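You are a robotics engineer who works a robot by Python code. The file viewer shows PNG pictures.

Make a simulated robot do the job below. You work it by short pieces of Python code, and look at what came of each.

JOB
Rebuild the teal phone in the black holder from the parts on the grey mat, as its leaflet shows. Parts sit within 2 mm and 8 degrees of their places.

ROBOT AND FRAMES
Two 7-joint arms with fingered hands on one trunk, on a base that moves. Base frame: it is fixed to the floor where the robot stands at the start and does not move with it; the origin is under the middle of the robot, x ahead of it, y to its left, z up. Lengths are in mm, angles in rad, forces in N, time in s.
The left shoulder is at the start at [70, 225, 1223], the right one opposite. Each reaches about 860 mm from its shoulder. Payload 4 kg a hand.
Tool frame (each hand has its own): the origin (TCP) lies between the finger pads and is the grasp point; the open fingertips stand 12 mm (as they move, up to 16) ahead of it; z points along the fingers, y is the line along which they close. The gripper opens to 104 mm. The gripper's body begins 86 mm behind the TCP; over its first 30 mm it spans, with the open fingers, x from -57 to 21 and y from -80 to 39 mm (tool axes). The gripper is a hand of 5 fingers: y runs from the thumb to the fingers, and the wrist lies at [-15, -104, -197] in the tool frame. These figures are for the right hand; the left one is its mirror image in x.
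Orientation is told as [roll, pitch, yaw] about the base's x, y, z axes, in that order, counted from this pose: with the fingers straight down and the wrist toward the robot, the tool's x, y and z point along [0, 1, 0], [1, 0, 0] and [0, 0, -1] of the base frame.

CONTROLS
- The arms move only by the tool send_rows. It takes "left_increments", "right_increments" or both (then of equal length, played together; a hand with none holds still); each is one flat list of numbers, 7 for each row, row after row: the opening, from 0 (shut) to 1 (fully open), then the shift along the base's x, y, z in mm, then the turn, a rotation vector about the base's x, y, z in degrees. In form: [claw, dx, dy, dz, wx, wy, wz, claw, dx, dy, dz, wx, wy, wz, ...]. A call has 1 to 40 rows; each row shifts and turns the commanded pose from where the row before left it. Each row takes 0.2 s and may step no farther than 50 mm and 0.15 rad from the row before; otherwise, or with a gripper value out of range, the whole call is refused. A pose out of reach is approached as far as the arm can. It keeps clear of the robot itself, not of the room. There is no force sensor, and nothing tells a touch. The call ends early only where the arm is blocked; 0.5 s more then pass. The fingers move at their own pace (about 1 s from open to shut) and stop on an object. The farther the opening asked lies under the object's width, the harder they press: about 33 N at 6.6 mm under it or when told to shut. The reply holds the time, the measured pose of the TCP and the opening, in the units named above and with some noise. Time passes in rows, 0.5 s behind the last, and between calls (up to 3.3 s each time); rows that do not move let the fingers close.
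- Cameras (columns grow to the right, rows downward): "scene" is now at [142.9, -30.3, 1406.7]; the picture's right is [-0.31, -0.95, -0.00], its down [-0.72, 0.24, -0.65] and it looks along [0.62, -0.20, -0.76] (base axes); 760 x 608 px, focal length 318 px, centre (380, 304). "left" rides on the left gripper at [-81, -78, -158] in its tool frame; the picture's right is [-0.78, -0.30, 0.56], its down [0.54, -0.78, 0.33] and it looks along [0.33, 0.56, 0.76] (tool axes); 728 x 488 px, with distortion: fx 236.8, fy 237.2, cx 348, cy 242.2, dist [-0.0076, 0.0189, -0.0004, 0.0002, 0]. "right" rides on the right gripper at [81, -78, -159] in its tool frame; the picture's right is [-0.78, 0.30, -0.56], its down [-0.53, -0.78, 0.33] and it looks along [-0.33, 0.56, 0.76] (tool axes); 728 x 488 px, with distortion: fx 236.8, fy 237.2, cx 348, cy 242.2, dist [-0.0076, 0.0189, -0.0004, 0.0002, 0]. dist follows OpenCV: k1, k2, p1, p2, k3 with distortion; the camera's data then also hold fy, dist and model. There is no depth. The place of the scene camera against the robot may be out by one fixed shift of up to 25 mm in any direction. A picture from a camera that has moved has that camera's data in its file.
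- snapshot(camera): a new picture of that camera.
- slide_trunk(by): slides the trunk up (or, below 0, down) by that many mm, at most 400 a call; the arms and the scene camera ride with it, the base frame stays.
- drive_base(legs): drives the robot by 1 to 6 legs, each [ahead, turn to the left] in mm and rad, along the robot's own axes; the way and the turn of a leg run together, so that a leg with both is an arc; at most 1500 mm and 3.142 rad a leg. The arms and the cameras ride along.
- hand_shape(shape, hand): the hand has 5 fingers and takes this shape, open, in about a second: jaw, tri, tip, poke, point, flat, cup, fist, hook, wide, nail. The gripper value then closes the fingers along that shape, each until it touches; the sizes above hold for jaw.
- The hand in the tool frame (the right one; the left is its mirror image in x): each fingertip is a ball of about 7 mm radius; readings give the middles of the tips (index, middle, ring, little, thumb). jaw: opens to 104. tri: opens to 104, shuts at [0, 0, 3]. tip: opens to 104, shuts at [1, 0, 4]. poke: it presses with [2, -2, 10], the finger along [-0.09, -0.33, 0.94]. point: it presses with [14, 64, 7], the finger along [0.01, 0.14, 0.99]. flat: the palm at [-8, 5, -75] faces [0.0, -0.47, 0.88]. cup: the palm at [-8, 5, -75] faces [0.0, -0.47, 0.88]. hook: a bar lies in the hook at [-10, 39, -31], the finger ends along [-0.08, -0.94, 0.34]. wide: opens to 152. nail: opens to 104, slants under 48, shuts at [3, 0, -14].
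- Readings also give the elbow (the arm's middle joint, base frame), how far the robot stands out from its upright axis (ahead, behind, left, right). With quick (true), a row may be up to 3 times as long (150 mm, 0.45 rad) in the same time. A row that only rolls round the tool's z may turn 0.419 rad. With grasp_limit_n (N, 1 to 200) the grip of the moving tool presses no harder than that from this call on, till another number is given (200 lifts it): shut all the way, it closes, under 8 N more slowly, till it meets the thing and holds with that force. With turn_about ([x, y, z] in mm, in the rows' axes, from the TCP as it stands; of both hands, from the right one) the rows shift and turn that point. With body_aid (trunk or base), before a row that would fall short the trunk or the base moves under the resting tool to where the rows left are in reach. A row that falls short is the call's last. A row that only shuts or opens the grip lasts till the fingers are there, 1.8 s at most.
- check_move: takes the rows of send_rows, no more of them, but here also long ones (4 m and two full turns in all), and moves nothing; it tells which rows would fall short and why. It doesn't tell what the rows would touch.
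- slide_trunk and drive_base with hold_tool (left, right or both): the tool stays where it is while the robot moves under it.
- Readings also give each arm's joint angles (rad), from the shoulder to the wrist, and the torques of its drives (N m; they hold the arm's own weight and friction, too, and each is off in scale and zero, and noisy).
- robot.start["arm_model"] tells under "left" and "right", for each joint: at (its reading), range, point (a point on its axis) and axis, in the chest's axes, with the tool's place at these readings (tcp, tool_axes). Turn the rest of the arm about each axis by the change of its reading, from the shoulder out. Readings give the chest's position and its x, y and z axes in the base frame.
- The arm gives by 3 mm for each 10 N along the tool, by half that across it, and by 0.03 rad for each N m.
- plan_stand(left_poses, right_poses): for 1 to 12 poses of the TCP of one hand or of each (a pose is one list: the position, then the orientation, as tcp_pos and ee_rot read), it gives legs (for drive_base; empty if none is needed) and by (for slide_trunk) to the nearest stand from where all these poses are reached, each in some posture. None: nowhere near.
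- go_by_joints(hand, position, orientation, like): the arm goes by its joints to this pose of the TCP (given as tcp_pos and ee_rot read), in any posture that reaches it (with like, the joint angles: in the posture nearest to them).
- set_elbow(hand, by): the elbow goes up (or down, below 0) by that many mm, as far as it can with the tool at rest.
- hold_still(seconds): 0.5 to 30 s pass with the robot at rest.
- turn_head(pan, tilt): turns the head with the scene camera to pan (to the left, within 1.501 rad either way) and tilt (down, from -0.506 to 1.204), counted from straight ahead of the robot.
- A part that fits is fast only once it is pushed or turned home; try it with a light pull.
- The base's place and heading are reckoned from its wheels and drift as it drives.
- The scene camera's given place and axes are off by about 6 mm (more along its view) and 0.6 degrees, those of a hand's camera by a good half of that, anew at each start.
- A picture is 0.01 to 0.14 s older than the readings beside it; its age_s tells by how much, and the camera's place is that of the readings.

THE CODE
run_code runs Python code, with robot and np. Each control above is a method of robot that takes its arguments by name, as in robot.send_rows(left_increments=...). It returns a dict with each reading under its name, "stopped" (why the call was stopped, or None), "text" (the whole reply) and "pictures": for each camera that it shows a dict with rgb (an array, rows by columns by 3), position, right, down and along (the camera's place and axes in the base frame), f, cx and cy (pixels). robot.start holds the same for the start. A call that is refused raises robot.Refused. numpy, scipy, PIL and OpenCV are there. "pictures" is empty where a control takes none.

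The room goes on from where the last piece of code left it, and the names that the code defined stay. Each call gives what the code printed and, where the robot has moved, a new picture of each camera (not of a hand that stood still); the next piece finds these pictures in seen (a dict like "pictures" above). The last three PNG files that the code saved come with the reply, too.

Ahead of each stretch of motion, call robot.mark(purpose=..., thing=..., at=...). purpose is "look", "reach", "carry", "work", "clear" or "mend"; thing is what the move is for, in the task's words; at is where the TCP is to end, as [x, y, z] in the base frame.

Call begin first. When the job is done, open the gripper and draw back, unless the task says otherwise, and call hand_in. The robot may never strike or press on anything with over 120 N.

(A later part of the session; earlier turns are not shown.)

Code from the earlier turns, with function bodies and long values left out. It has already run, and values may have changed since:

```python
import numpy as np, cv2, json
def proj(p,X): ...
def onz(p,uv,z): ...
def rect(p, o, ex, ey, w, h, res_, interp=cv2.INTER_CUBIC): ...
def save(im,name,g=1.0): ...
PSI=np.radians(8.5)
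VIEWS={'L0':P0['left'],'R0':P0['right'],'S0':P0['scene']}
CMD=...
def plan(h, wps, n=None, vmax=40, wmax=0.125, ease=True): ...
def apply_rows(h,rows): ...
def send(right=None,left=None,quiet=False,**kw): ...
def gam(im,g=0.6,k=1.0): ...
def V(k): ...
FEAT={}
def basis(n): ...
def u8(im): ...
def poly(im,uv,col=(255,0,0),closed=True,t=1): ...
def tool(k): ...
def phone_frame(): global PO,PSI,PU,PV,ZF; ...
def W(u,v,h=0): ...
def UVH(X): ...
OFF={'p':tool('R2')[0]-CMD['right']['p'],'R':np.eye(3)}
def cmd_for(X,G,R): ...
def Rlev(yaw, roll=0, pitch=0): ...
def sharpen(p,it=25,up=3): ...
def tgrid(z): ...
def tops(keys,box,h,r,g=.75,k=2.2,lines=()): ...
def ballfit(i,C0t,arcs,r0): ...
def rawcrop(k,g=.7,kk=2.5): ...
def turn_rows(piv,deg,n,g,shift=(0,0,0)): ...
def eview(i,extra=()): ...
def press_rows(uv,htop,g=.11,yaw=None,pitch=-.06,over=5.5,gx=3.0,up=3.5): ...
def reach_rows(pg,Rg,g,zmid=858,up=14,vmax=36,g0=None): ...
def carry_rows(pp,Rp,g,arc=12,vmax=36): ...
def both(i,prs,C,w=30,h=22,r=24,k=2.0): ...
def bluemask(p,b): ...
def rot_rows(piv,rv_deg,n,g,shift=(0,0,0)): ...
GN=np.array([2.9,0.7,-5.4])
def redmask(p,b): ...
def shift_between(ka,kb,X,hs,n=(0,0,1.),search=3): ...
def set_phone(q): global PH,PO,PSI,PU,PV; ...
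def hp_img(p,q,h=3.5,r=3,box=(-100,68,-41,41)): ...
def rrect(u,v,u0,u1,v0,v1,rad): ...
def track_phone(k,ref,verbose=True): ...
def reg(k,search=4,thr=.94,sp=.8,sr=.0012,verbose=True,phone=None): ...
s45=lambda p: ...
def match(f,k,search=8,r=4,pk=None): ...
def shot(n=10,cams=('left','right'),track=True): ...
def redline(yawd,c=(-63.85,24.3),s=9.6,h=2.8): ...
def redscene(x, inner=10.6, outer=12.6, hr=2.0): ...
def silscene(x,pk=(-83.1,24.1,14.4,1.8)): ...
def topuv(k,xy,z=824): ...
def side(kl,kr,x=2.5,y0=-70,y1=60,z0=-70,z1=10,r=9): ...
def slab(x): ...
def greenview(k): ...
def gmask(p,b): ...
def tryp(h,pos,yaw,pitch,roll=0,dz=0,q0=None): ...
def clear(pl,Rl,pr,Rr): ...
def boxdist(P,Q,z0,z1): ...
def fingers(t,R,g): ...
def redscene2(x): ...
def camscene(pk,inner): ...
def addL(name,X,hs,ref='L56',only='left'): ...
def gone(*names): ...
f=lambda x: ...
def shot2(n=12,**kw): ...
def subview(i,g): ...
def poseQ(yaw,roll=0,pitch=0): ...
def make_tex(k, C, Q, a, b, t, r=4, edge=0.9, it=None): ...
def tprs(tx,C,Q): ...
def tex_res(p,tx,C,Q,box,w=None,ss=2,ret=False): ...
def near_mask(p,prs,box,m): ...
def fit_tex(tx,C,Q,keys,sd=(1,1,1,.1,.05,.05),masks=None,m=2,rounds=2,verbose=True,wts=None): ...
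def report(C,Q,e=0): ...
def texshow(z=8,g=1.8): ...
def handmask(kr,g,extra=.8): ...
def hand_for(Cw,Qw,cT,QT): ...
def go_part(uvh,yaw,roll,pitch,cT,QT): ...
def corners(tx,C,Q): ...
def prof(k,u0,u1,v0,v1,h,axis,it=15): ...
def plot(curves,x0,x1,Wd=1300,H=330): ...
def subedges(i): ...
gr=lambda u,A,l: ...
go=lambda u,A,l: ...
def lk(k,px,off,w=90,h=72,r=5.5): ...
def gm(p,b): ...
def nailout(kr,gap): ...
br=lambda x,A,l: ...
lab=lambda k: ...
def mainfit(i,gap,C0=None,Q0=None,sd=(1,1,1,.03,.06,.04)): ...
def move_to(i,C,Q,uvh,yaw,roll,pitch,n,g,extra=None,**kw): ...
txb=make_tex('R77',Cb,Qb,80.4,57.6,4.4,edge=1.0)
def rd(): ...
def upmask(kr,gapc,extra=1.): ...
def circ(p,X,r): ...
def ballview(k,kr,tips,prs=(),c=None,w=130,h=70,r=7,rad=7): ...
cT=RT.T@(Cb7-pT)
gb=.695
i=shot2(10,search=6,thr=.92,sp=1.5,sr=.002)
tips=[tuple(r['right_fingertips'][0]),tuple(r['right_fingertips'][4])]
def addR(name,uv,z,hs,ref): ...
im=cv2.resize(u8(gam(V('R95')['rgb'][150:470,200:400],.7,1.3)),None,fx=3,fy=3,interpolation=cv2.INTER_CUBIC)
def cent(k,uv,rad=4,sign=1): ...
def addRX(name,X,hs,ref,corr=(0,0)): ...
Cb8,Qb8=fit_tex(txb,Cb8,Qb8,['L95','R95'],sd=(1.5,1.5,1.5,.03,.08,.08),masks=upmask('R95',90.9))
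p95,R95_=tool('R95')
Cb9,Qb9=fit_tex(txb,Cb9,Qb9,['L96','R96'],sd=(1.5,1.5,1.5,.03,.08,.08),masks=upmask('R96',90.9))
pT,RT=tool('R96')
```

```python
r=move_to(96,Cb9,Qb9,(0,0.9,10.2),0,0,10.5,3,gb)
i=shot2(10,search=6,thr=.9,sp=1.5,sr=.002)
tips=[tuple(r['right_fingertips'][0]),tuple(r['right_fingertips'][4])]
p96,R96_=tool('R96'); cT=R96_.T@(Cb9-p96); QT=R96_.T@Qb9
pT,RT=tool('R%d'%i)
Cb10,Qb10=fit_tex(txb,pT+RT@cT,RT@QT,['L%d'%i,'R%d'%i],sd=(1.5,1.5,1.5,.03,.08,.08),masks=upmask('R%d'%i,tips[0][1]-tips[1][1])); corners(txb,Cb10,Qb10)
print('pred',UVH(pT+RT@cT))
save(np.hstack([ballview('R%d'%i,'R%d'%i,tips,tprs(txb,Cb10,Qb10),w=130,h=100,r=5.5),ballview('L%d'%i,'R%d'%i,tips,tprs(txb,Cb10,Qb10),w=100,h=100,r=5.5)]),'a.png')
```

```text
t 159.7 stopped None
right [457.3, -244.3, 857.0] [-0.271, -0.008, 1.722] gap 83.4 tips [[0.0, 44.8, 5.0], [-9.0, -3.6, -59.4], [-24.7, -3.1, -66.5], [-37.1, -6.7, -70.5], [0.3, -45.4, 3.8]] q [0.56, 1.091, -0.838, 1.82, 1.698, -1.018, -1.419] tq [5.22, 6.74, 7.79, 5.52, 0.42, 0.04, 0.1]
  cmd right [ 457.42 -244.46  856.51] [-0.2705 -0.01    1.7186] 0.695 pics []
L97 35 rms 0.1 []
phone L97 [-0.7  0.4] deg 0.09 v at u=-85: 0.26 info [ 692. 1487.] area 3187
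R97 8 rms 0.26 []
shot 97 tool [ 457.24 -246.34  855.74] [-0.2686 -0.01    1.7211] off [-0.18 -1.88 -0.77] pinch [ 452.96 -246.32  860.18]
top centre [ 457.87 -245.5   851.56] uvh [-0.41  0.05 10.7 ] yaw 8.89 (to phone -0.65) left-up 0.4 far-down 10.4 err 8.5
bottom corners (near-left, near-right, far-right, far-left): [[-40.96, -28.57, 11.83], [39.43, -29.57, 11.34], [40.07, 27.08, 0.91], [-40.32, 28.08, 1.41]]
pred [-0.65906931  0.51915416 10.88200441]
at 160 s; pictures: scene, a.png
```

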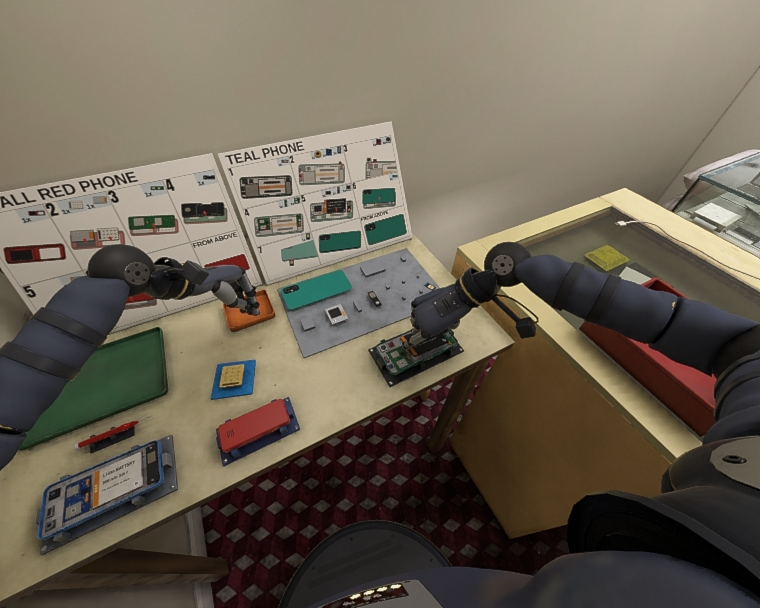

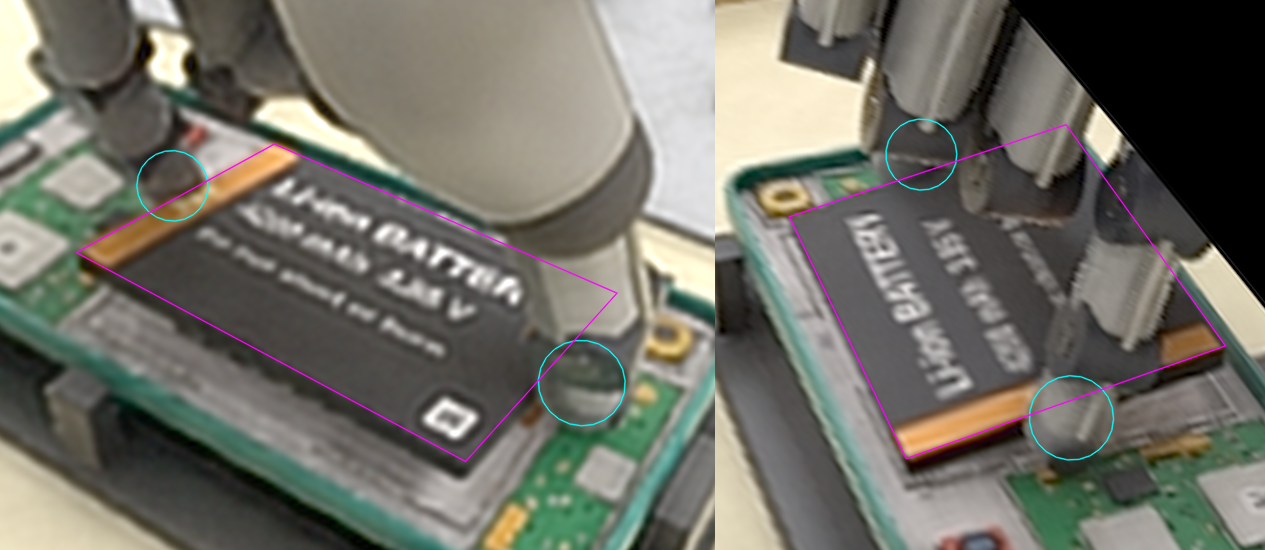

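```python
r=move_to(97,Cb10,Qb10,(-0.1,1.0,10.8),-0.15,0.2,12,2,gb)
i=shot2(10,search=6,thr=.9,sp=1.5,sr=.002)
tips=[tuple(r['right_fingertips'][0]),tuple(r['right_fingertips'][4])]
p96,R96_=tool('R97'); cT=R96_.T@(Cb10-p96); QT=R96_.T@Qb10
pT,RT=tool('R%d'%i)
Cb11,Qb11=fit_tex(txb,pT+RT@cT,RT@QT,['L%d'%i,'R%d'%i],sd=(1.5,1.5,1.5,.03,.08,.08),masks=upmask('R%d'%i,tips[0][1]-tips[1][1])); corners(txb,Cb11,Qb11)
print('pred',UVH(pT+RT@cT))
save(np.hstack([ballview('R%d'%i,'R%d'%i,tips,tprs(txb,Cb11,Qb11),w=130,h=100,r=5.5),ballview('L%d'%i,'R%d'%i,tips,tprs(txb,Cb11,Qb11),w=100,h=100,r=5.5)]),'a.png')
```

```text
t 160.5 stopped None
right [458.2, -245.0, 858.5] [-0.242, -0.008, 1.733] gap 83.5 tips [[0.0, 44.8, 5.0], [-9.0, -3.6, -59.4], [-24.7, -3.1, -66.5], [-37.1, -6.7, -70.5], [0.3, -45.4, 3.8]] q [0.581, 1.075, -0.843, 1.798, 1.705, -1.059, -1.415] tq [6.07, 7.28, 8.28, 4.2, 0.39, 0.07, -0.01]
  cmd right [ 458.52 -244.58  856.63] [-0.2431 -0.0071  1.7276] 0.695 pics []
L98 35 rms 0.1 [('ris5', [-0.7, 0.0])]
phone L98 [-0.65  0.34] deg 0.09 v at u=-85: 0.21 info [ 818. 1698.] area 3468
R98 8 rms 0.27 [('hsNR', [0.8, 0.2])]
shot 98 tool [ 457.88 -246.57  855.98] [-0.2411 -0.0099  1.7291] off [-0.64 -1.99 -0.66] pinch [ 453.72 -246.57  860.54]
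top centre [ 458.38 -245.49  851.61] uvh [-0.38  0.61 10.75] yaw 9.38 (to phone -0.15) left-up 0.4 far-down 11.9 err 8.8
bottom corners (near-left, near-right, far-right, far-left): [[-40.69, -28.31, 12.65], [39.71, -28.63, 12.15], [39.86, 27.72, 0.23], [-40.54, 28.04, 0.73]]
pred [-0.12284436  0.58728523 10.92080812]
at 161 s; pictures: scene, a.png
```

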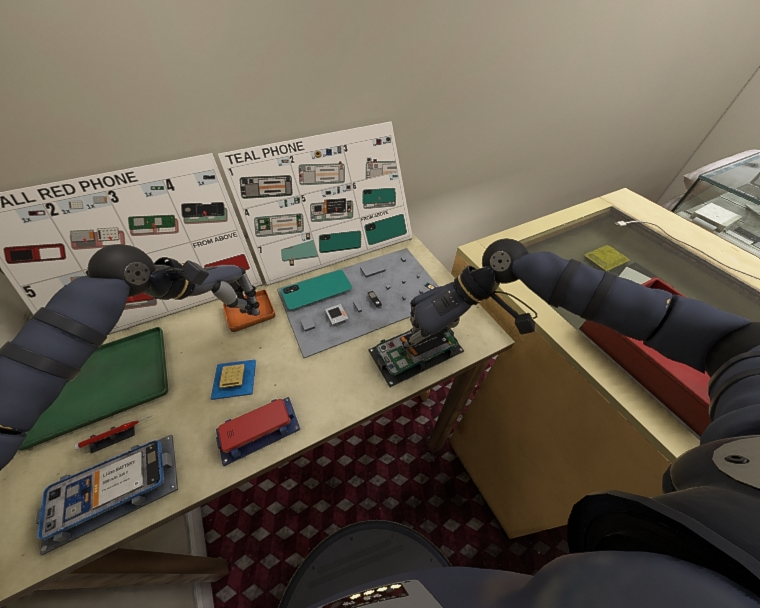

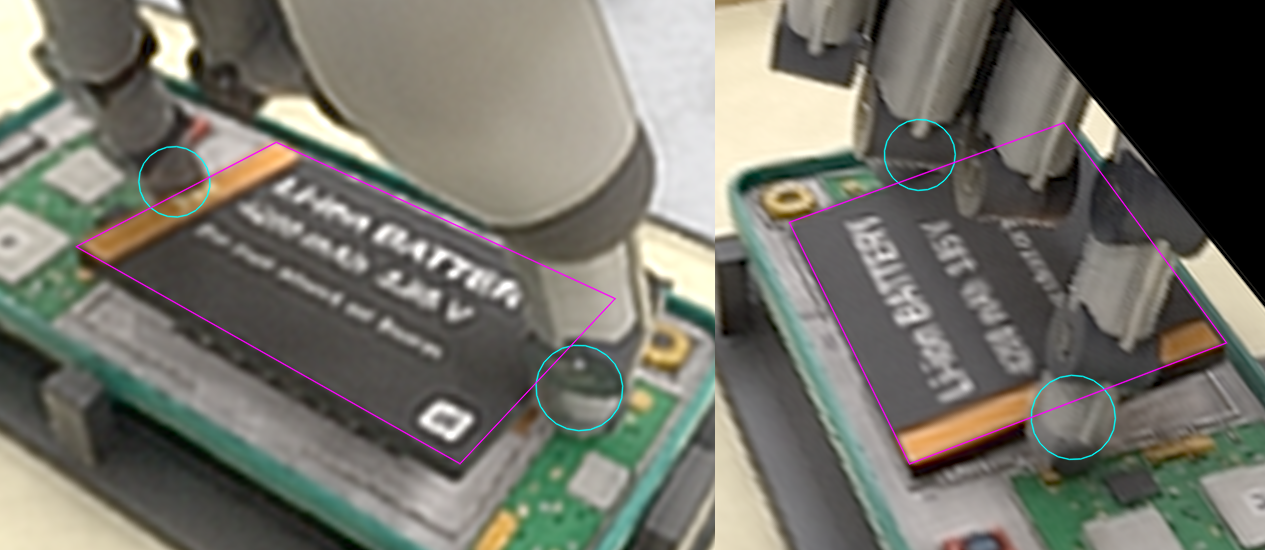

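```python
d=PV*0.75+PU*0.2
rows=[[gb,*d,0,0,0],[.735,0,0,0,0,0,0],[.77,0,0,.3,0,0,0],[.805,0,0,.4,0,0,0],[.84,0,0,.5,0,0,0]]
robot.mark(purpose='carry', thing='battery', at=[float(x) for x in CMD['right']['p']+d])
r=send(right=rows)
i=shot2(10,search=6,thr=.9,sp=1.5,sr=.002)
tips=[tuple(r['right_fingertips'][0]),tuple(r['right_fingertips'][4])]
Cb12,Qb12=fit_tex(txb,W(0,0,4.6),poseQ(PSI),['L%d'%i,'R%d'%i],sd=(1.5,1.5,1.5,.03,.05,.05),masks=upmask('R%d'%i,tips[0][1]-tips[1][1])); corners(txb,Cb12,Qb12)
save(np.hstack([ballview('R%d'%i,'R%d'%i,tips,tprs(txb,Cb12,Qb12),w=130,h=100,r=5.5),ballview('L%d'%i,'R%d'%i,tips,tprs(txb,Cb12,Qb12),w=100,h=100,r=5.5)]),'a.png')
```

```text
t 162.0 stopped None
right [459.5, -246.1, 859.0] [-0.244, -0.006, 1.733] gap 88.6 tips [[0.0, 48.3, 5.7], [-9.6, -4.7, -55.3], [-24.6, -4.3, -65.2], [-36.3, -5.8, -69.2], [-0.7, -49.1, 3.9]] q [0.583, 1.073, -0.841, 1.794, 1.705, -1.063, -1.415] tq [6.11, 7.89, 9.4, 5.37, 0.52, 0.15, 0.1]
  cmd right [ 459.3  -244.65  857.83] [-0.2431 -0.0071  1.7276] 0.84 pics []
L99 35 rms 0.08 []
phone L99 [-0.51  0.64] deg 0.05 v at u=-85: 0.57 info [ 785. 1685.] area 3439
R99 8 rms 0.32 [('hsNR', [0.7, 0.5]), ('subG', [-0.2, -0.9])]
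shot 99 tool [ 458.64 -246.93  856.99] [-0.24   -0.0062  1.7291] off [-0.66 -2.27 -0.84] pinch [ 454.49 -246.91  861.55]
top centre [ 457.54 -246.04  845.16] uvh [-0.12 -0.61  4.29] yaw 9.69 (to phone 0.20) left-up -0.1 far-down 0.0 err 8.4
bottom corners (near-left, near-right, far-right, far-left): [[-40.21, -29.55, -0.18], [40.19, -29.27, -0.04], [39.99, 28.33, -0.04], [-40.41, 28.05, -0.18]]
at 162 s; pictures: scene, right, a.png
```

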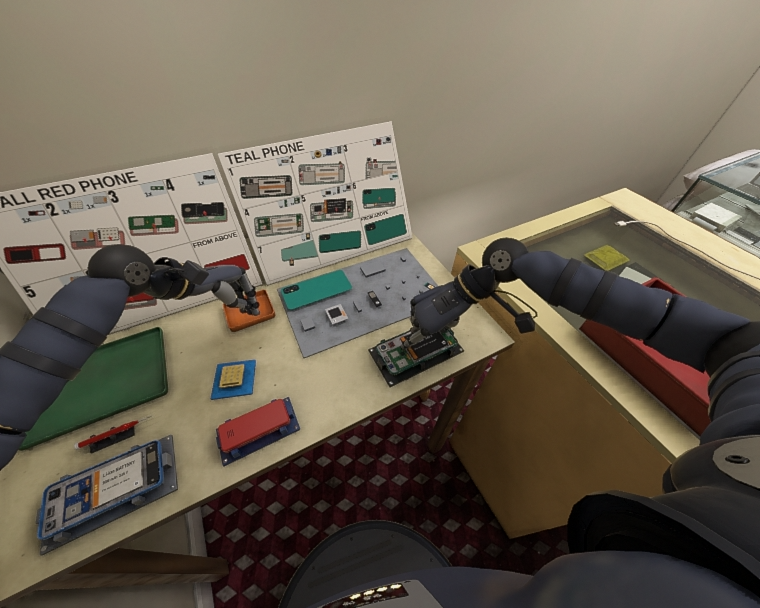

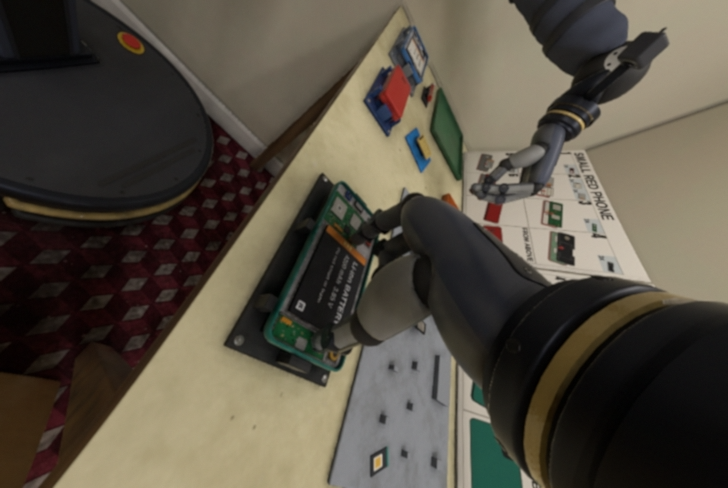

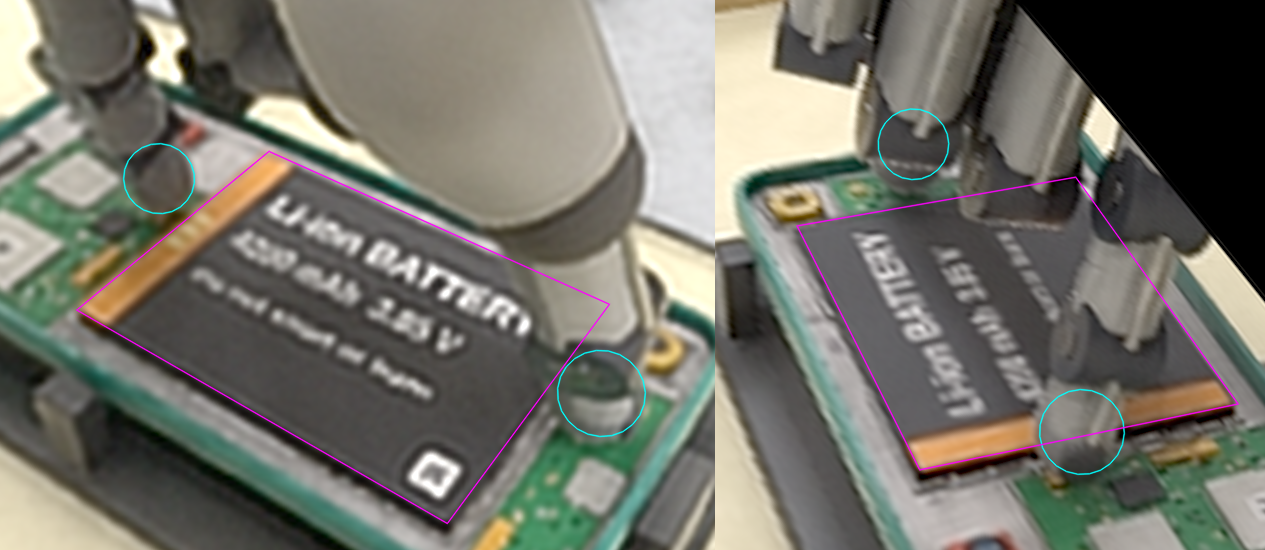

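```python
OFF['p']=np.array([0.2,-2.1,-0.8]); Rp=Rlev(PSI+np.radians(88)); gp=.24
c=CMD['right']['p']; pC=cmd_for(W(0,0,4.4+2),GN,Rp); pD=cmd_for(W(0,0,4.4-4.5),GN,Rp)
pB=pC.copy(); pB[2]=c[2]+7
r1=plan('right',[(c+[0,0,7],None,.84)],n=2)
sv={h:dict(CMD[h]) for h in CMD}; apply_rows('right',r1)
r2=plan('right',[(pB,Rp,gp)],n=5); apply_rows('right',r2)
r3=plan('right',[(pC,Rp,gp)],n=4); CMD['right']=sv['right']
rows=np.vstack([r1,r2,r3]); print(np.round(rows,2))
robot.mark(purpose='reach', thing='battery', at=[float(x) for x in pC])
r=send(right=rows,grasp_limit_n=40)
i=shot2(8,search=6,thr=.9,sp=1.5,sr=.002)
pT,RT=tool('R%d'%i); print(UVH(pT+RT@GN))
```

```text
[[ 0.84  0.    0.    3.5   0.    0.    0.  ]
 [ 0.84  0.    0.    3.5   0.    0.    0.  ]
 [ 0.76  0.22  0.05  0.   -0.33  1.89 -0.2 ]
 [ 0.62  0.38  0.09  0.   -0.55  3.17 -0.33]
 [ 0.46  0.43  0.1   0.   -0.63  3.6  -0.38]
 [ 0.32  0.38  0.09  0.   -0.55  3.17 -0.33]
 [ 0.24  0.22  0.05  0.   -0.33  1.89 -0.2 ]
 [ 0.24  0.    0.   -4.19 -0.    0.    0.  ]
 [ 0.24  0.    0.   -6.89 -0.    0.    0.  ]
 [ 0.24  0.    0.   -6.89 -0.    0.    0.  ]
 [ 0.24  0.    0.   -4.19 -0.    0.    0.  ]]
t 164.6 stopped None
right [460.9, -245.1, 843.3] [-0.003, 0.0, 1.7] gap 24.3 tips [[2.1, 19.4, -14.1], [-9.0, -3.3, -46.8], [-25.4, -6.9, -54.7], [-36.3, -7.3, -61.2], [2.5, -20.1, -15.2]] q [0.712, 0.953, -0.929, 1.614, 1.731, -1.265, -1.302] tq [6.62, 5.51, 9.13, 5.28, 0.6, 0.05, 0.07]
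  cmd right [ 460.92 -244.27  842.66] [-0.      0.      1.7016] 0.24 pics []
L100 35 rms 0.08 []
phone L100 [-0.51  0.62] deg 0.03 v at u=-85: 0.58 info [ 730. 1530.] area 3085
R100 7 rms 0.61 [('hsNR', [1.9, 0.8]), ('subG', [0.1, -0.7])]
shot 100 tool [ 460.37 -246.3   841.49] [-0.0018  0.0028  1.6947] off [-0.56 -2.03 -1.17] pinch [ 457.39 -245.95  846.88]
[-0.23424978 -0.71802636  6.02012876]
at 165 s; pictures: scene, right
```

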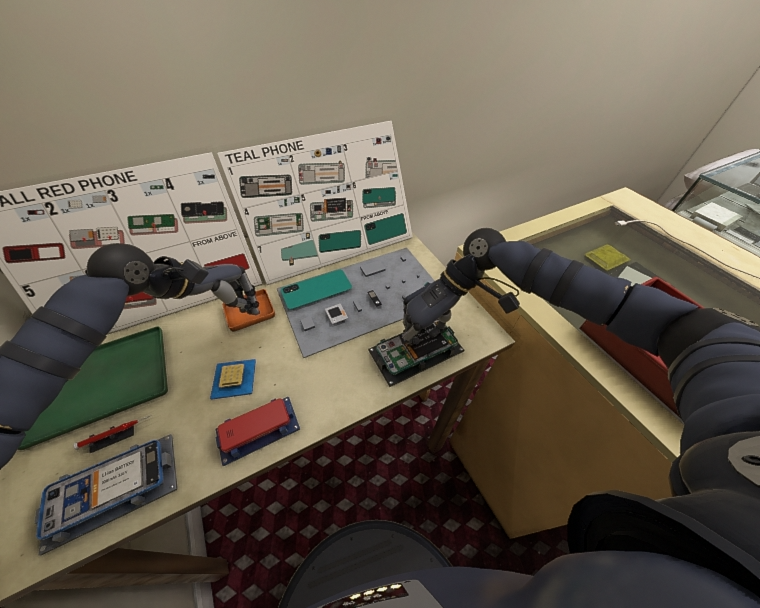

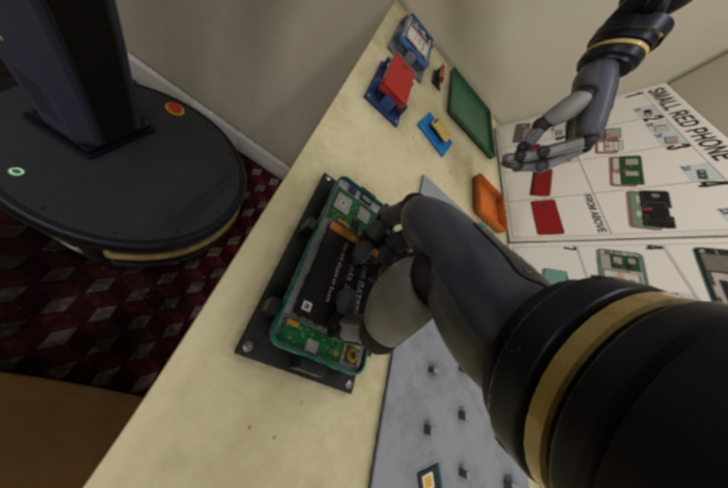

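```python
FEAT['hsNR']['static']=False
robot.mark(purpose='work', thing='battery', at=[float(x) for x in pD])
rows=[[gp,0,0,-2,0,0,0],[gp,0,0,-2,0,0,0],[gp,0,0,-2,0,0,0],[gp,0,0,0,0,0,0]]
r=send(right=rows)
i=shot2(8,search=6,thr=.9,sp=1.5,sr=.002)
pT,RT=tool('R%d'%i); print(UVH(pT+RT@GN))
def mtop(k,c,w,h,z,r,yaw=0.,g=.7,kk=1.5,lines=()):
    # top view round c (x,y): up = +x turned by yaw, w across, h along
    ex=np.array([np.sin(yaw),-np.cos(yaw),0]); ey=np.array([-np.cos(yaw),-np.sin(yaw),0]); o=np.array([c[0],c[1],z])-ex*w/2-ey*h/2
    p=sharpen(V(k),20 if k[0]=='R' else 5); im=u8(gam(np.clip(rect(p,o,ex,ey,w,h,r,cv2.INTER_LANCZOS4),0,255),g,kk))
    for a in np.arange(-int(w/2),int(w/2)+1):
        x=int(round((a+w/2)*r-.5)); L=10 if a%5==0 else 4; cv2.line(im,(x,0),(x,L),(255,255,0),1)
        if a%10==0: cv2.putText(im,str(a),(x-10,24),0,.42,(255,255,0),1)
    for b in np.arange(-int(h/2),int(h/2)+1):
        y=int(round((h/2-b)*r-.5)); L=10 if b%5==0 else 4; cv2.line(im,(0,y),(L,y),(255,255,0),1)
        if b%10==0: cv2.putText(im,str(b),(12,y+4),0,.42,(255,255,0),1)
    for Q,col in lines:
        Q=np.array(Q,float); d=Q-p['position']; Q=p['position']+d*((z-p['position'][2])/d[:,2])[:,None]-o; poly(im,np.c_[Q@ex,Q@ey]*r-.5,col)
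    return im
save(np.hstack([mtop(k,(611,-186),34,64,832.5,11,np.radians(9)) for k in('L99','R91','R92','R90')]),'a.png')
```

```text
t 165.9 stopped None
right [460.1, -244.9, 839.3] [-0.007, -0.001, 1.697] gap 25.3 tips [[2.0, 18.8, -13.5], [-9.0, -3.3, -46.8], [-25.4, -6.9, -54.7], [-36.3, -7.3, -61.2], [2.0, -20.9, -14.5]] q [0.709, 0.949, -0.929, 1.606, 1.73, -1.262, -1.309] tq [5.55, 5.66, 7.05, 3.33, 0.01, 0.01, -0.11]
  cmd right [ 460.92 -244.27  836.66] [-0.      0.      1.7016] 0.24 pics []
L101 34 rms 0.08 []
phone L101 [-0.53  0.71] deg 0.06 v at u=-85: 0.62 info [ 538. 1354.] area 2687
R101 6 rms 0.18 []
shot 101 tool [ 460.68 -245.69  839.25] [-0.0041  0.0018  1.693 ] off [-0.24 -1.42  2.59] pinch [ 457.7  -245.34  844.64]
[-0.76016632 -0.40442542  3.77476534]
at 166 s; pictures: scene, a.png
```

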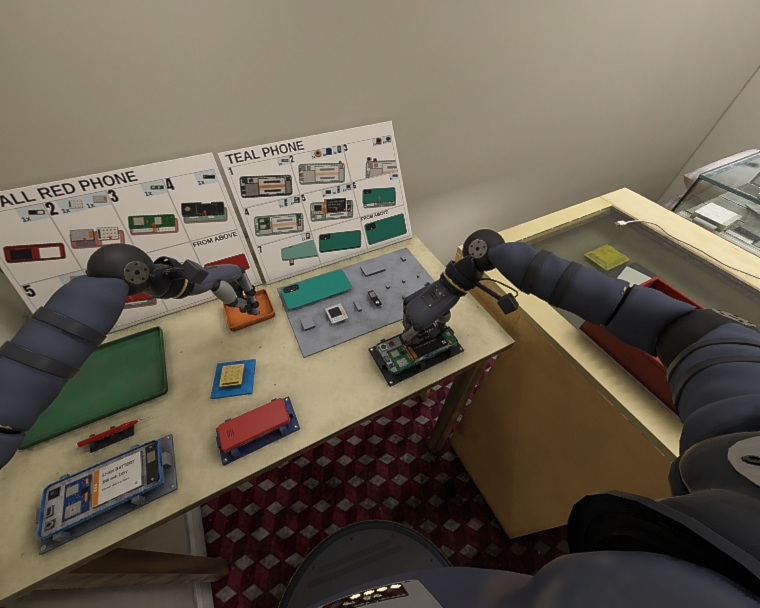

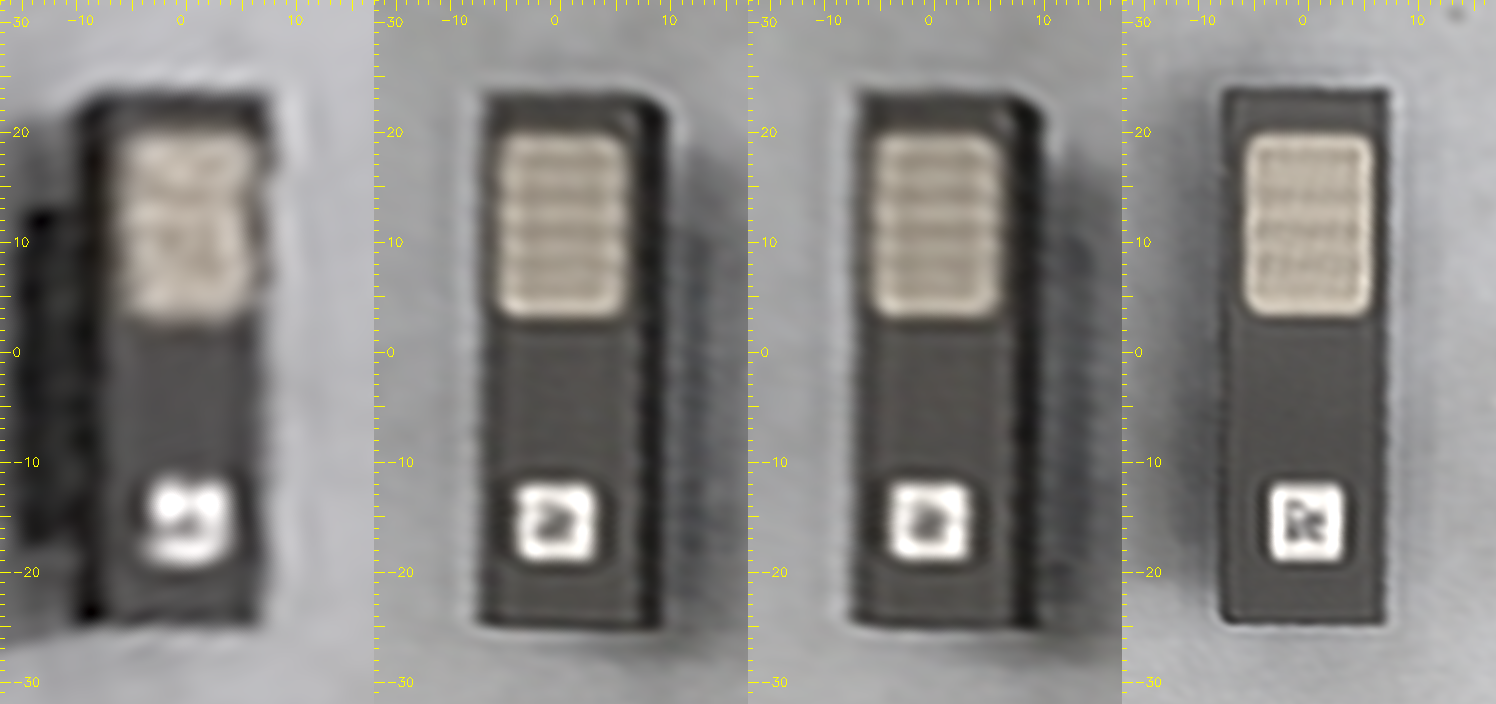

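```python
for n_ in('lbat','l5','lsh','lmb','lsim','lsimI','lFROM','lisl6','lisl8','lisl9'): print(n_,FEAT[n_]['X'].round(1),FEAT[n_]['n'].round(3),FEAT[n_]['ref'])
f=FEAT['lbat']; X=f['X']; nrm=f['n']
sc=[]
for k,p0 in VIEWS.items():
    try: p=V(k)
    except Exception: continue
    d=X-p['position']
    if d@p['along']<30: continue
    uv=proj(p,X)[0]; H,Wd=p['rgb'].shape[:2]
    if not(20<uv[0]<Wd-20 and 20<uv[1]<H-20): continue
    a,b=basis(nrm); J=np.stack([proj(p,X+a)[0]-uv,proj(p,X+b)[0]-uv],1); s=np.linalg.svd(J)[1]
    sc.append((round(float(s.min()),2),round(float(s.max()),2),k))
print(sorted(sc,reverse=True)[:30])
```

```text
lbat [ 839.3 -175.2  928.1] [-0.854 -0.149  0.499] L0
l5 [849.1 -79.5 972.5] [-0.854 -0.149  0.499] L0
lsh [ 838.  -109.8  944.9] [-0.854 -0.149  0.499] L0
lmb [845.5 -63.8 970.8] [-0.854 -0.149  0.499] L0
lsim [768.3 -17.1 852.6] [-0.854 -0.149  0.499] L0
lsimI [802.4 -70.4 895.7] [-0.854 -0.149  0.499] L0
lFROM [ 833.  -237.1  899.7] [-0.854 -0.149  0.499] L0
lisl6 [ 865.2 -244.8  952. ] [-0.854 -0.149  0.499] L0
lisl8 [ 802.  -112.9  882.6] [-0.854 -0.149  0.499] L0
lisl9 [ 819.4 -239.8  875.5] [-0.854 -0.149  0.499] L0
[(1.24, 1.63, 'R76'), (1.24, 1.63, 'R75'), (1.23, 1.59, 'R74'), (1.22, 1.63, 'R89'), (1.21, 1.6, 'R87'), (1.2, 1.53, 'R77'), (1.19, 1.54, 'R86'), (1.17, 1.51, 'R88'), (1.15, 1.44, 'R85'), (1.14, 1.44, 'R90'), (1.07, 1.53, 'R39'), (0.96, 1.32, 'R47'), (0.96, 1.31, 'R48'), (0.94, 1.26, 'R49'), (0.9, 2.22, 'R101'), (0.9, 2.2, 'R100'), (0.89, 2.02, 'R69'), (0.89, 2.02, 'R68'), (0.88, 1.96, 'R67'), (0.84, 1.17, 'R93'), (0.84, 1.17, 'R92'), (0.84, 1.13, 'R91'), (0.83, 1.73, 'R66'), (0.83, 1.11, 'R94'), (0.78, 1.08, 'R2'), (0.75, 1.59, 'R70'), (0.74, 1.57, 'R73'), (0.74, 1.55, 'R71'), (0.72, 1.4, 'R72'), (0.66, 0.87, 'R9')]
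at 166 s; pictures: none, as the robot has not moved
```

```python
nrm=FEAT['lbat']['n']; ex=np.cross([0,0,1.],nrm); ex/=np.linalg.norm(ex); 
if ex[1]>0: ex=-ex
ey=np.cross(nrm,ex); ey=ey if ey[2]<0 else -ey
def leaf(k,X,w,h,r,g=.8,kk=1.3):
    p=sharpen(V(k),15 if k[0]=='R' else 5); return u8(gam(np.clip(rect(p,X-ex*w/2-ey*h/2,ex,ey,w,h,r,cv2.INTER_LANCZOS4),0,255),g,kk))
Xc=(FEAT['lbat']['X']+FEAT['lsh']['X'])/2
save(np.vstack([np.hstack([leaf(k,Xc,130,100,5) for k in ks]) for ks in(('R76','R89'),('R85','R39'))]),'a.png')
```

```text
at 166 s; pictures: a.png
```

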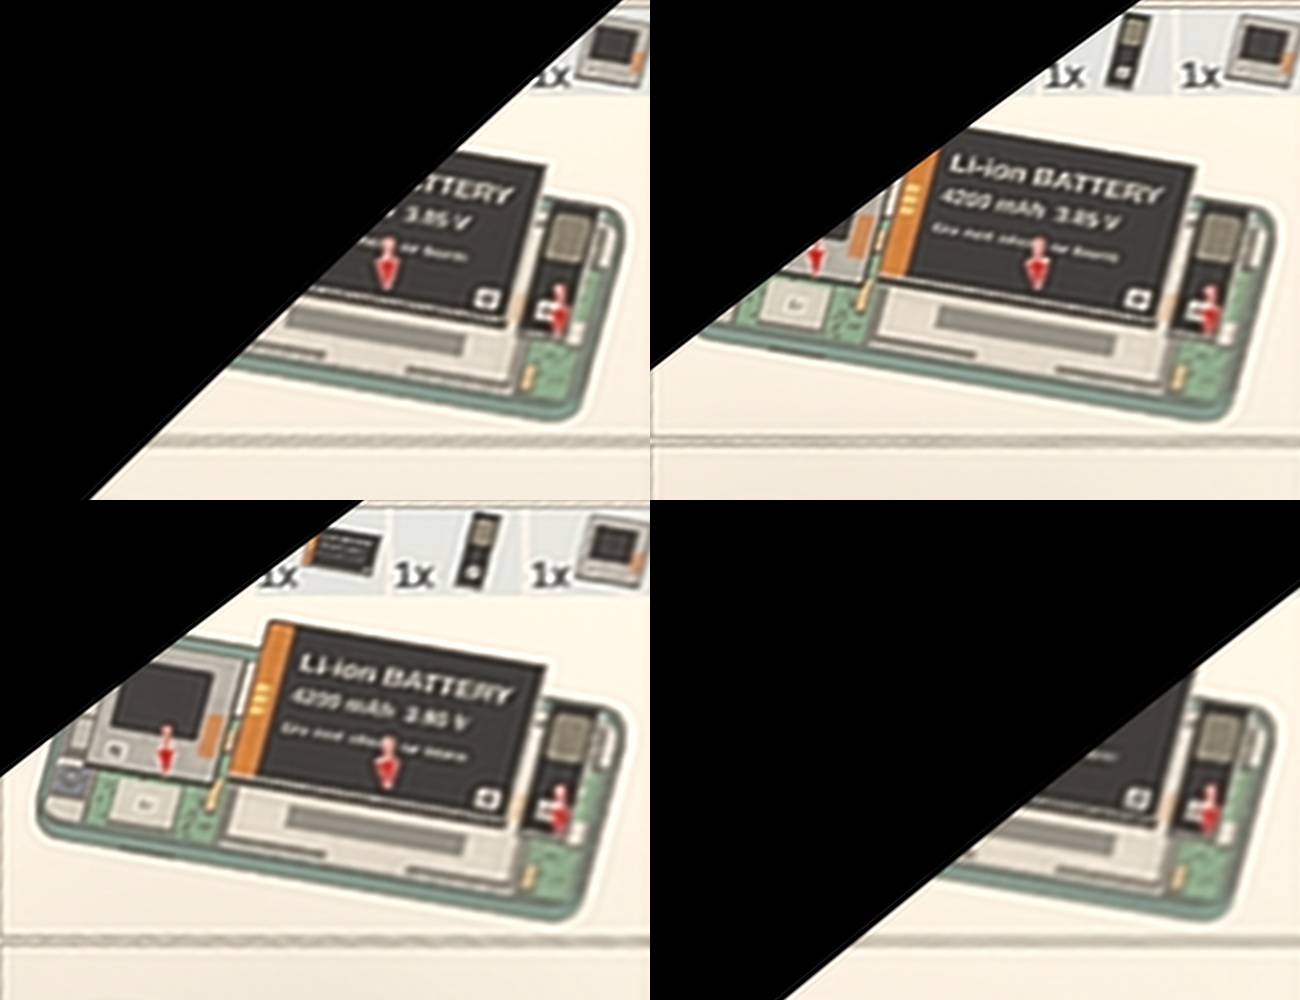

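```python
def best(X,n=12):
    sc=[]
    for k,p0 in VIEWS.items():
        try: p=V(k)
        except Exception: continue
        if (X-p['position'])@p['along']<30: continue
        uv=proj(p,X)[0]; H,Wd=p['rgb'].shape[:2]
        if not(25<uv[0]<Wd-25 and 25<uv[1]<H-25): continue
        J=np.stack([proj(p,X+ex)[0]-uv,proj(p,X+ey)[0]-uv],1); s=np.linalg.svd(J)[1]; sc.append((round(float(s.min()),2),round(float(s.max()),2),k))
    return sorted(sc,reverse=True)[:n]
X6=FEAT['lisl6']['X']+ex*40+ey*25; print(best(X6,25))
ks=[b[2] for b in best(X6,25)]
save(np.vstack([np.hstack([leaf(k,X6,140,100,3) for k in kk_]) for kk_ in(ks[0:3],ks[3:6],ks[6:9],ks[9:12])]),'a.png')
X5=Xc+ex*0+ey*5
save(leaf('R85',X5,130,80,11),'b.png')
```

```text
[(1.16, 1.44, 'R76'), (1.16, 1.44, 'R75'), (1.14, 1.41, 'R74'), (1.12, 1.37, 'R77'), (0.98, 1.43, 'R26'), (0.98, 1.43, 'R25'), (0.92, 1.25, 'R27'), (0.85, 1.25, 'R4'), (0.85, 1.25, 'R3'), (0.84, 1.3, 'R89'), (0.84, 1.23, 'R5'), (0.83, 1.28, 'R87'), (0.82, 1.24, 'R86'), (0.82, 1.15, 'R38'), (0.82, 1.14, 'R39'), (0.81, 1.22, 'R88'), (0.8, 1.18, 'R85'), (0.8, 1.17, 'R90'), (0.8, 1.1, 'R6'), (0.77, 1.21, 'R11'), (0.77, 1.2, 'R12'), (0.74, 1.05, 'R48'), (0.74, 1.05, 'R47'), (0.72, 1.02, 'R49'), (0.67, 0.98, 'R10')]
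at 166 s; pictures: a.png, b.png
```

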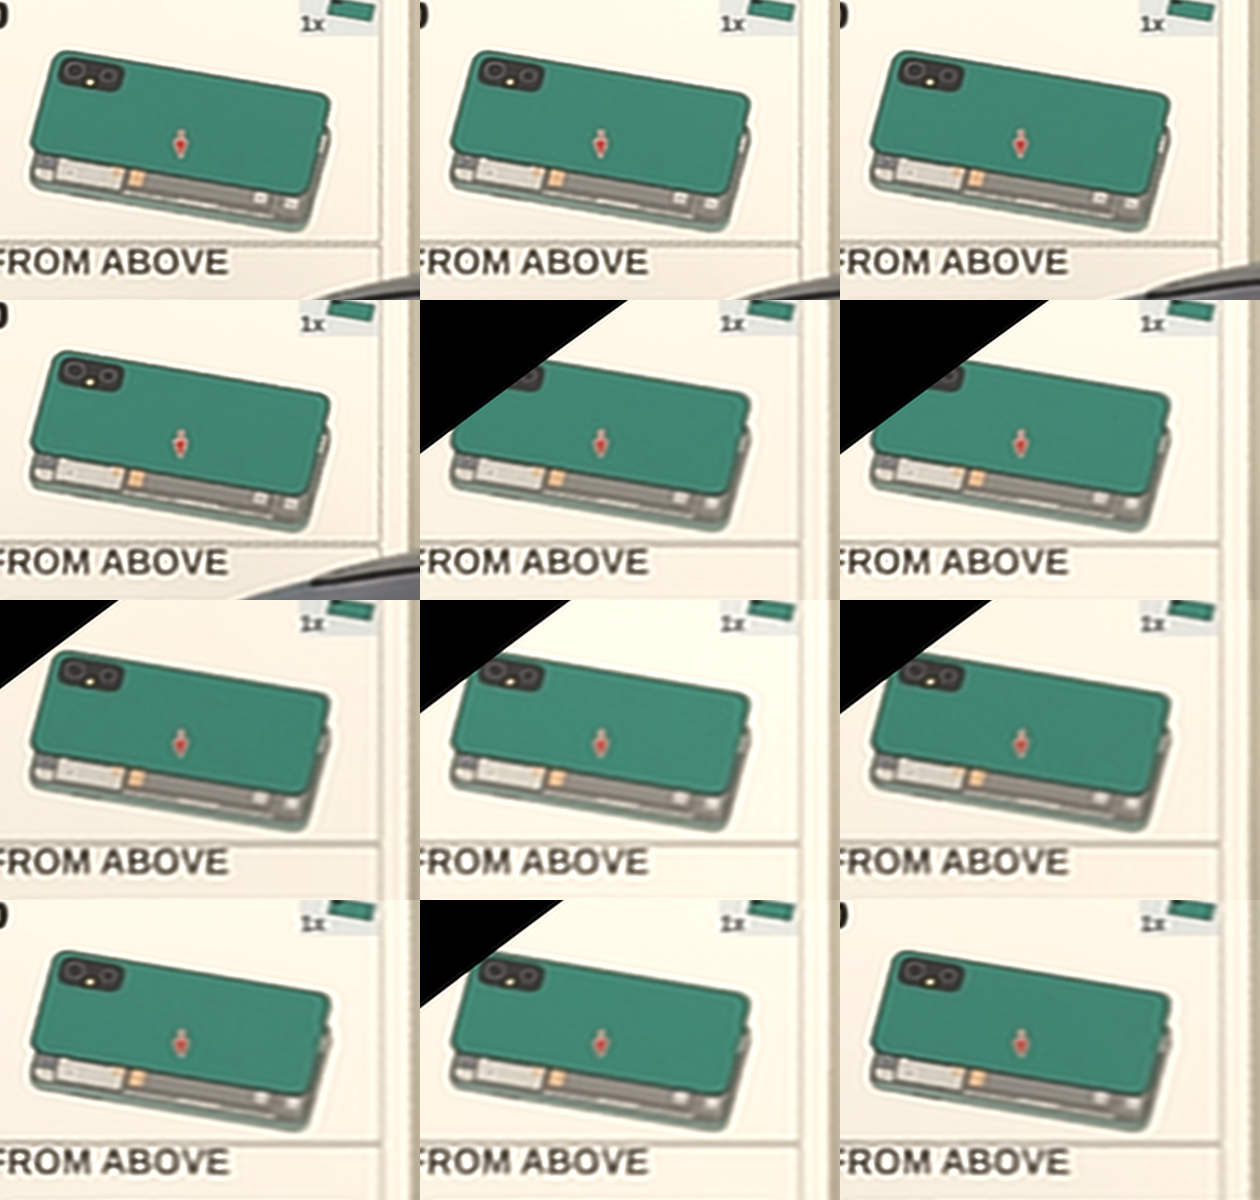

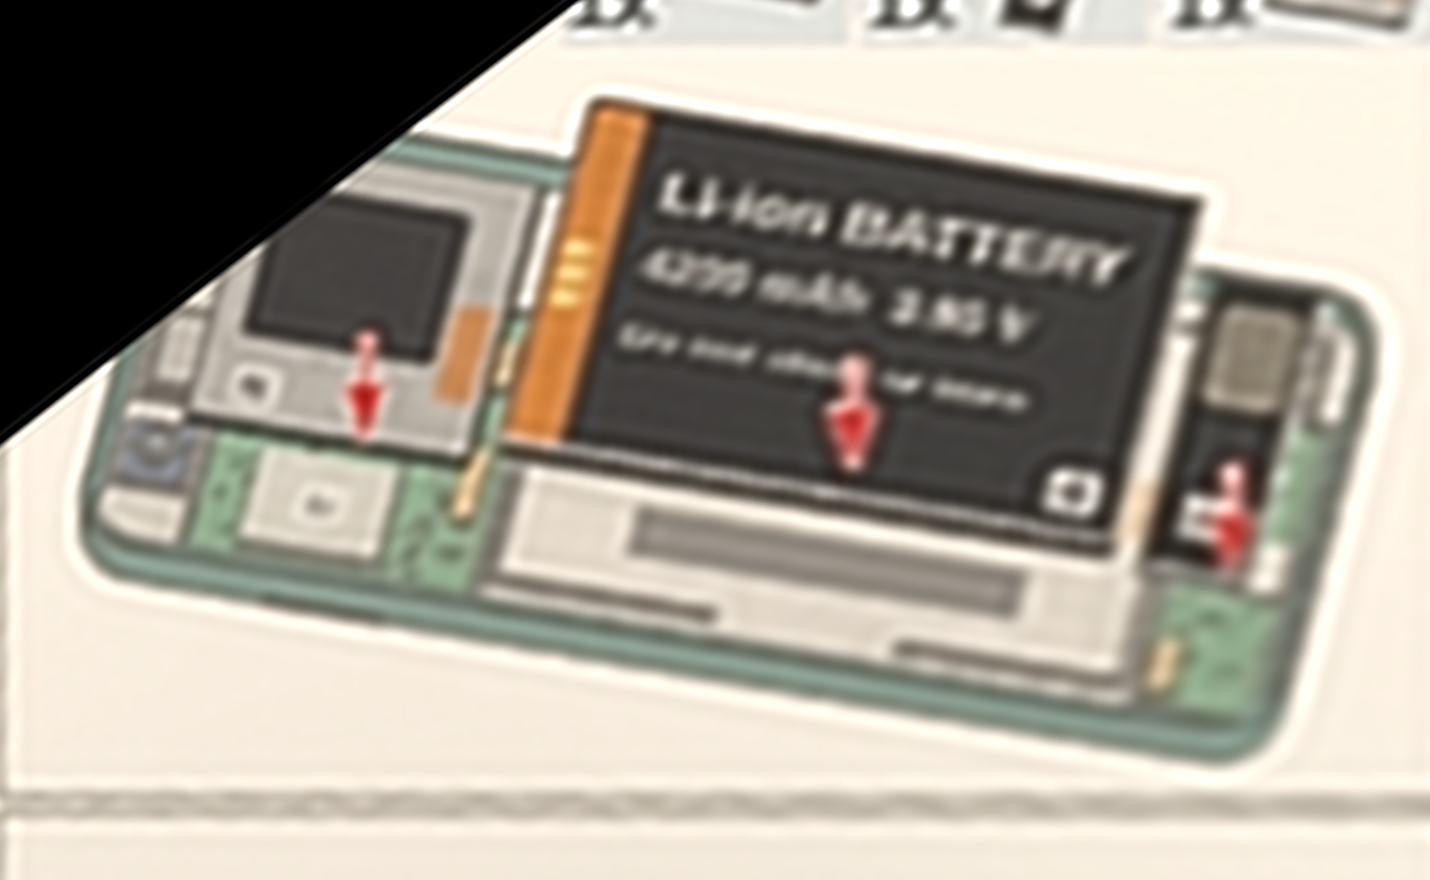

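```python
Cs=np.array([610.5,-185.9,832.5]); Qs=poseQ(np.radians(8.75))
txs=make_tex('R90',Cs,Qs,14.8,48.4,2.7)
Cs,Qs=fit_tex(txs,Cs,Qs,['L99','R90','R91','R92'],sd=(1,1,.7,.03,.02,.02))
gone('spkQR','spkG')
OFF['p']=np.array([-0.5,-2.1,-1.2]); Rs_=Rlev(np.radians(8.75+86)); gs=.24
ph=cmd_for(Cs+[0,0,2.5],GN,Rs_); c=CMD['right']['p']
rows=plan('right',[(c+[3,1,18],None,gs),(c+[30,12,30],Rs_,gs),(ph+[-25,-10,28],Rs_,gs),(ph+[-2,-1,10],Rs_,gs),(ph,Rs_,gs)],vmax=30)
print(len(rows),np.round(c+np.cumsum(rows[:,1:4],0),1))
robot.mark(purpose='reach', thing='speaker', at=[float(x) for x in ph])
r=send(right=rows)
i=shot2(10,search=6,thr=.9,sp=1.5,sr=.002)
pT,RT=tool('R%d'%i)
Cs1,Qs1=fit_tex(txs,Cs,Qs,['L%d'%i,'R%d'%i],sd=(1,1,.5,.03,.02,.02),masks=handmask('R%d'%i,24.3))
print('pinch in part',Qs1.T@(pT+RT@GN-Cs1))
Cb13,Qb13=fit_tex(txb,Cb12,Qb12,['L%d'%i],sd=(1,1,.3,.03,.01,.01)); corners(txb,Cb13,Qb13)
save(tops(['L%d'%i],(-110,80,-50,50),3,6),'b.png')
```

```text
top centre [ 610.51 -185.89  832.51] uvh [-34.17 160.13  -8.35] yaw 8.62 (to phone -0.89) left-up -0.1 far-down 0.3 err 4.2
12 [[ 461.4 -244.1  844.1]
 [ 463.4 -243.5  853.3]
 [ 471.  -240.4  861.1]
 [ 488.3 -233.3  866.5]
 [ 509.  -225.1  866.3]
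 [ 535.1 -215.   865. ]
 [ 561.7 -204.8  862.8]
 [ 583.6 -196.3  859.8]
 [ 599.5 -190.2  854.2]
 [ 610.1 -186.   844.3]
 [ 613.2 -184.6  836.4]
 [ 614.  -184.3  830.8]]
t 168.7 stopped None
right [614.0, -185.0, 830.6] [-0.003, -0.002, 1.654] gap 25.2 tips [[2.1, 20.7, -12.9], [-9.0, -3.3, -46.8], [-25.4, -6.9, -54.7], [-36.3, -7.3, -61.2], [2.8, -19.0, -15.1]] q [1.023, 0.442, -0.983, 0.815, 1.646, -1.372, -1.499] tq [10.78, 1.21, 6.47, 5.34, 0.6, -0.01, -0.07]
  cmd right [ 613.96 -184.25  830.81] [-0.      0.      1.6537] 0.24 pics []
L102 29 rms 0.09 []
phone L102 [-0.5   0.65] deg 0.06 v at u=-85: 0.56 info [1207. 2584.] area 4932
R102 6 rms 0.13 []
shot 102 tool [ 614.37 -187.57  830.17] [ 4.1000e-03 -9.0000e-04  1.6511e+00] off [ 0.42 -3.32 -0.64] pinch [ 611.45 -187.11  835.58]
top centre [ 610.69 -186.31  832.82] uvh [-33.74 160.29  -8.04] yaw 7.95 (to phone -1.56) left-up 2.4 far-down -0.5 err 3.2
pinch in part [ 0.67245284 -0.77574957  2.78913926]
top centre [ 457.91 -246.39  845.01] uvh [ 0.28 -0.31  4.15] yaw 10.03 (to phone 0.52) left-up -0.3 far-down -0.1 err 7.4
bottom corners (near-left, near-right, far-right, far-left): [[-39.63, -29.46, -0.53], [40.76, -28.73, -0.06], [40.24, 28.87, 0.02], [-40.16, 28.13, -0.45]]
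at 169 s; pictures: scene, right, b.png
```

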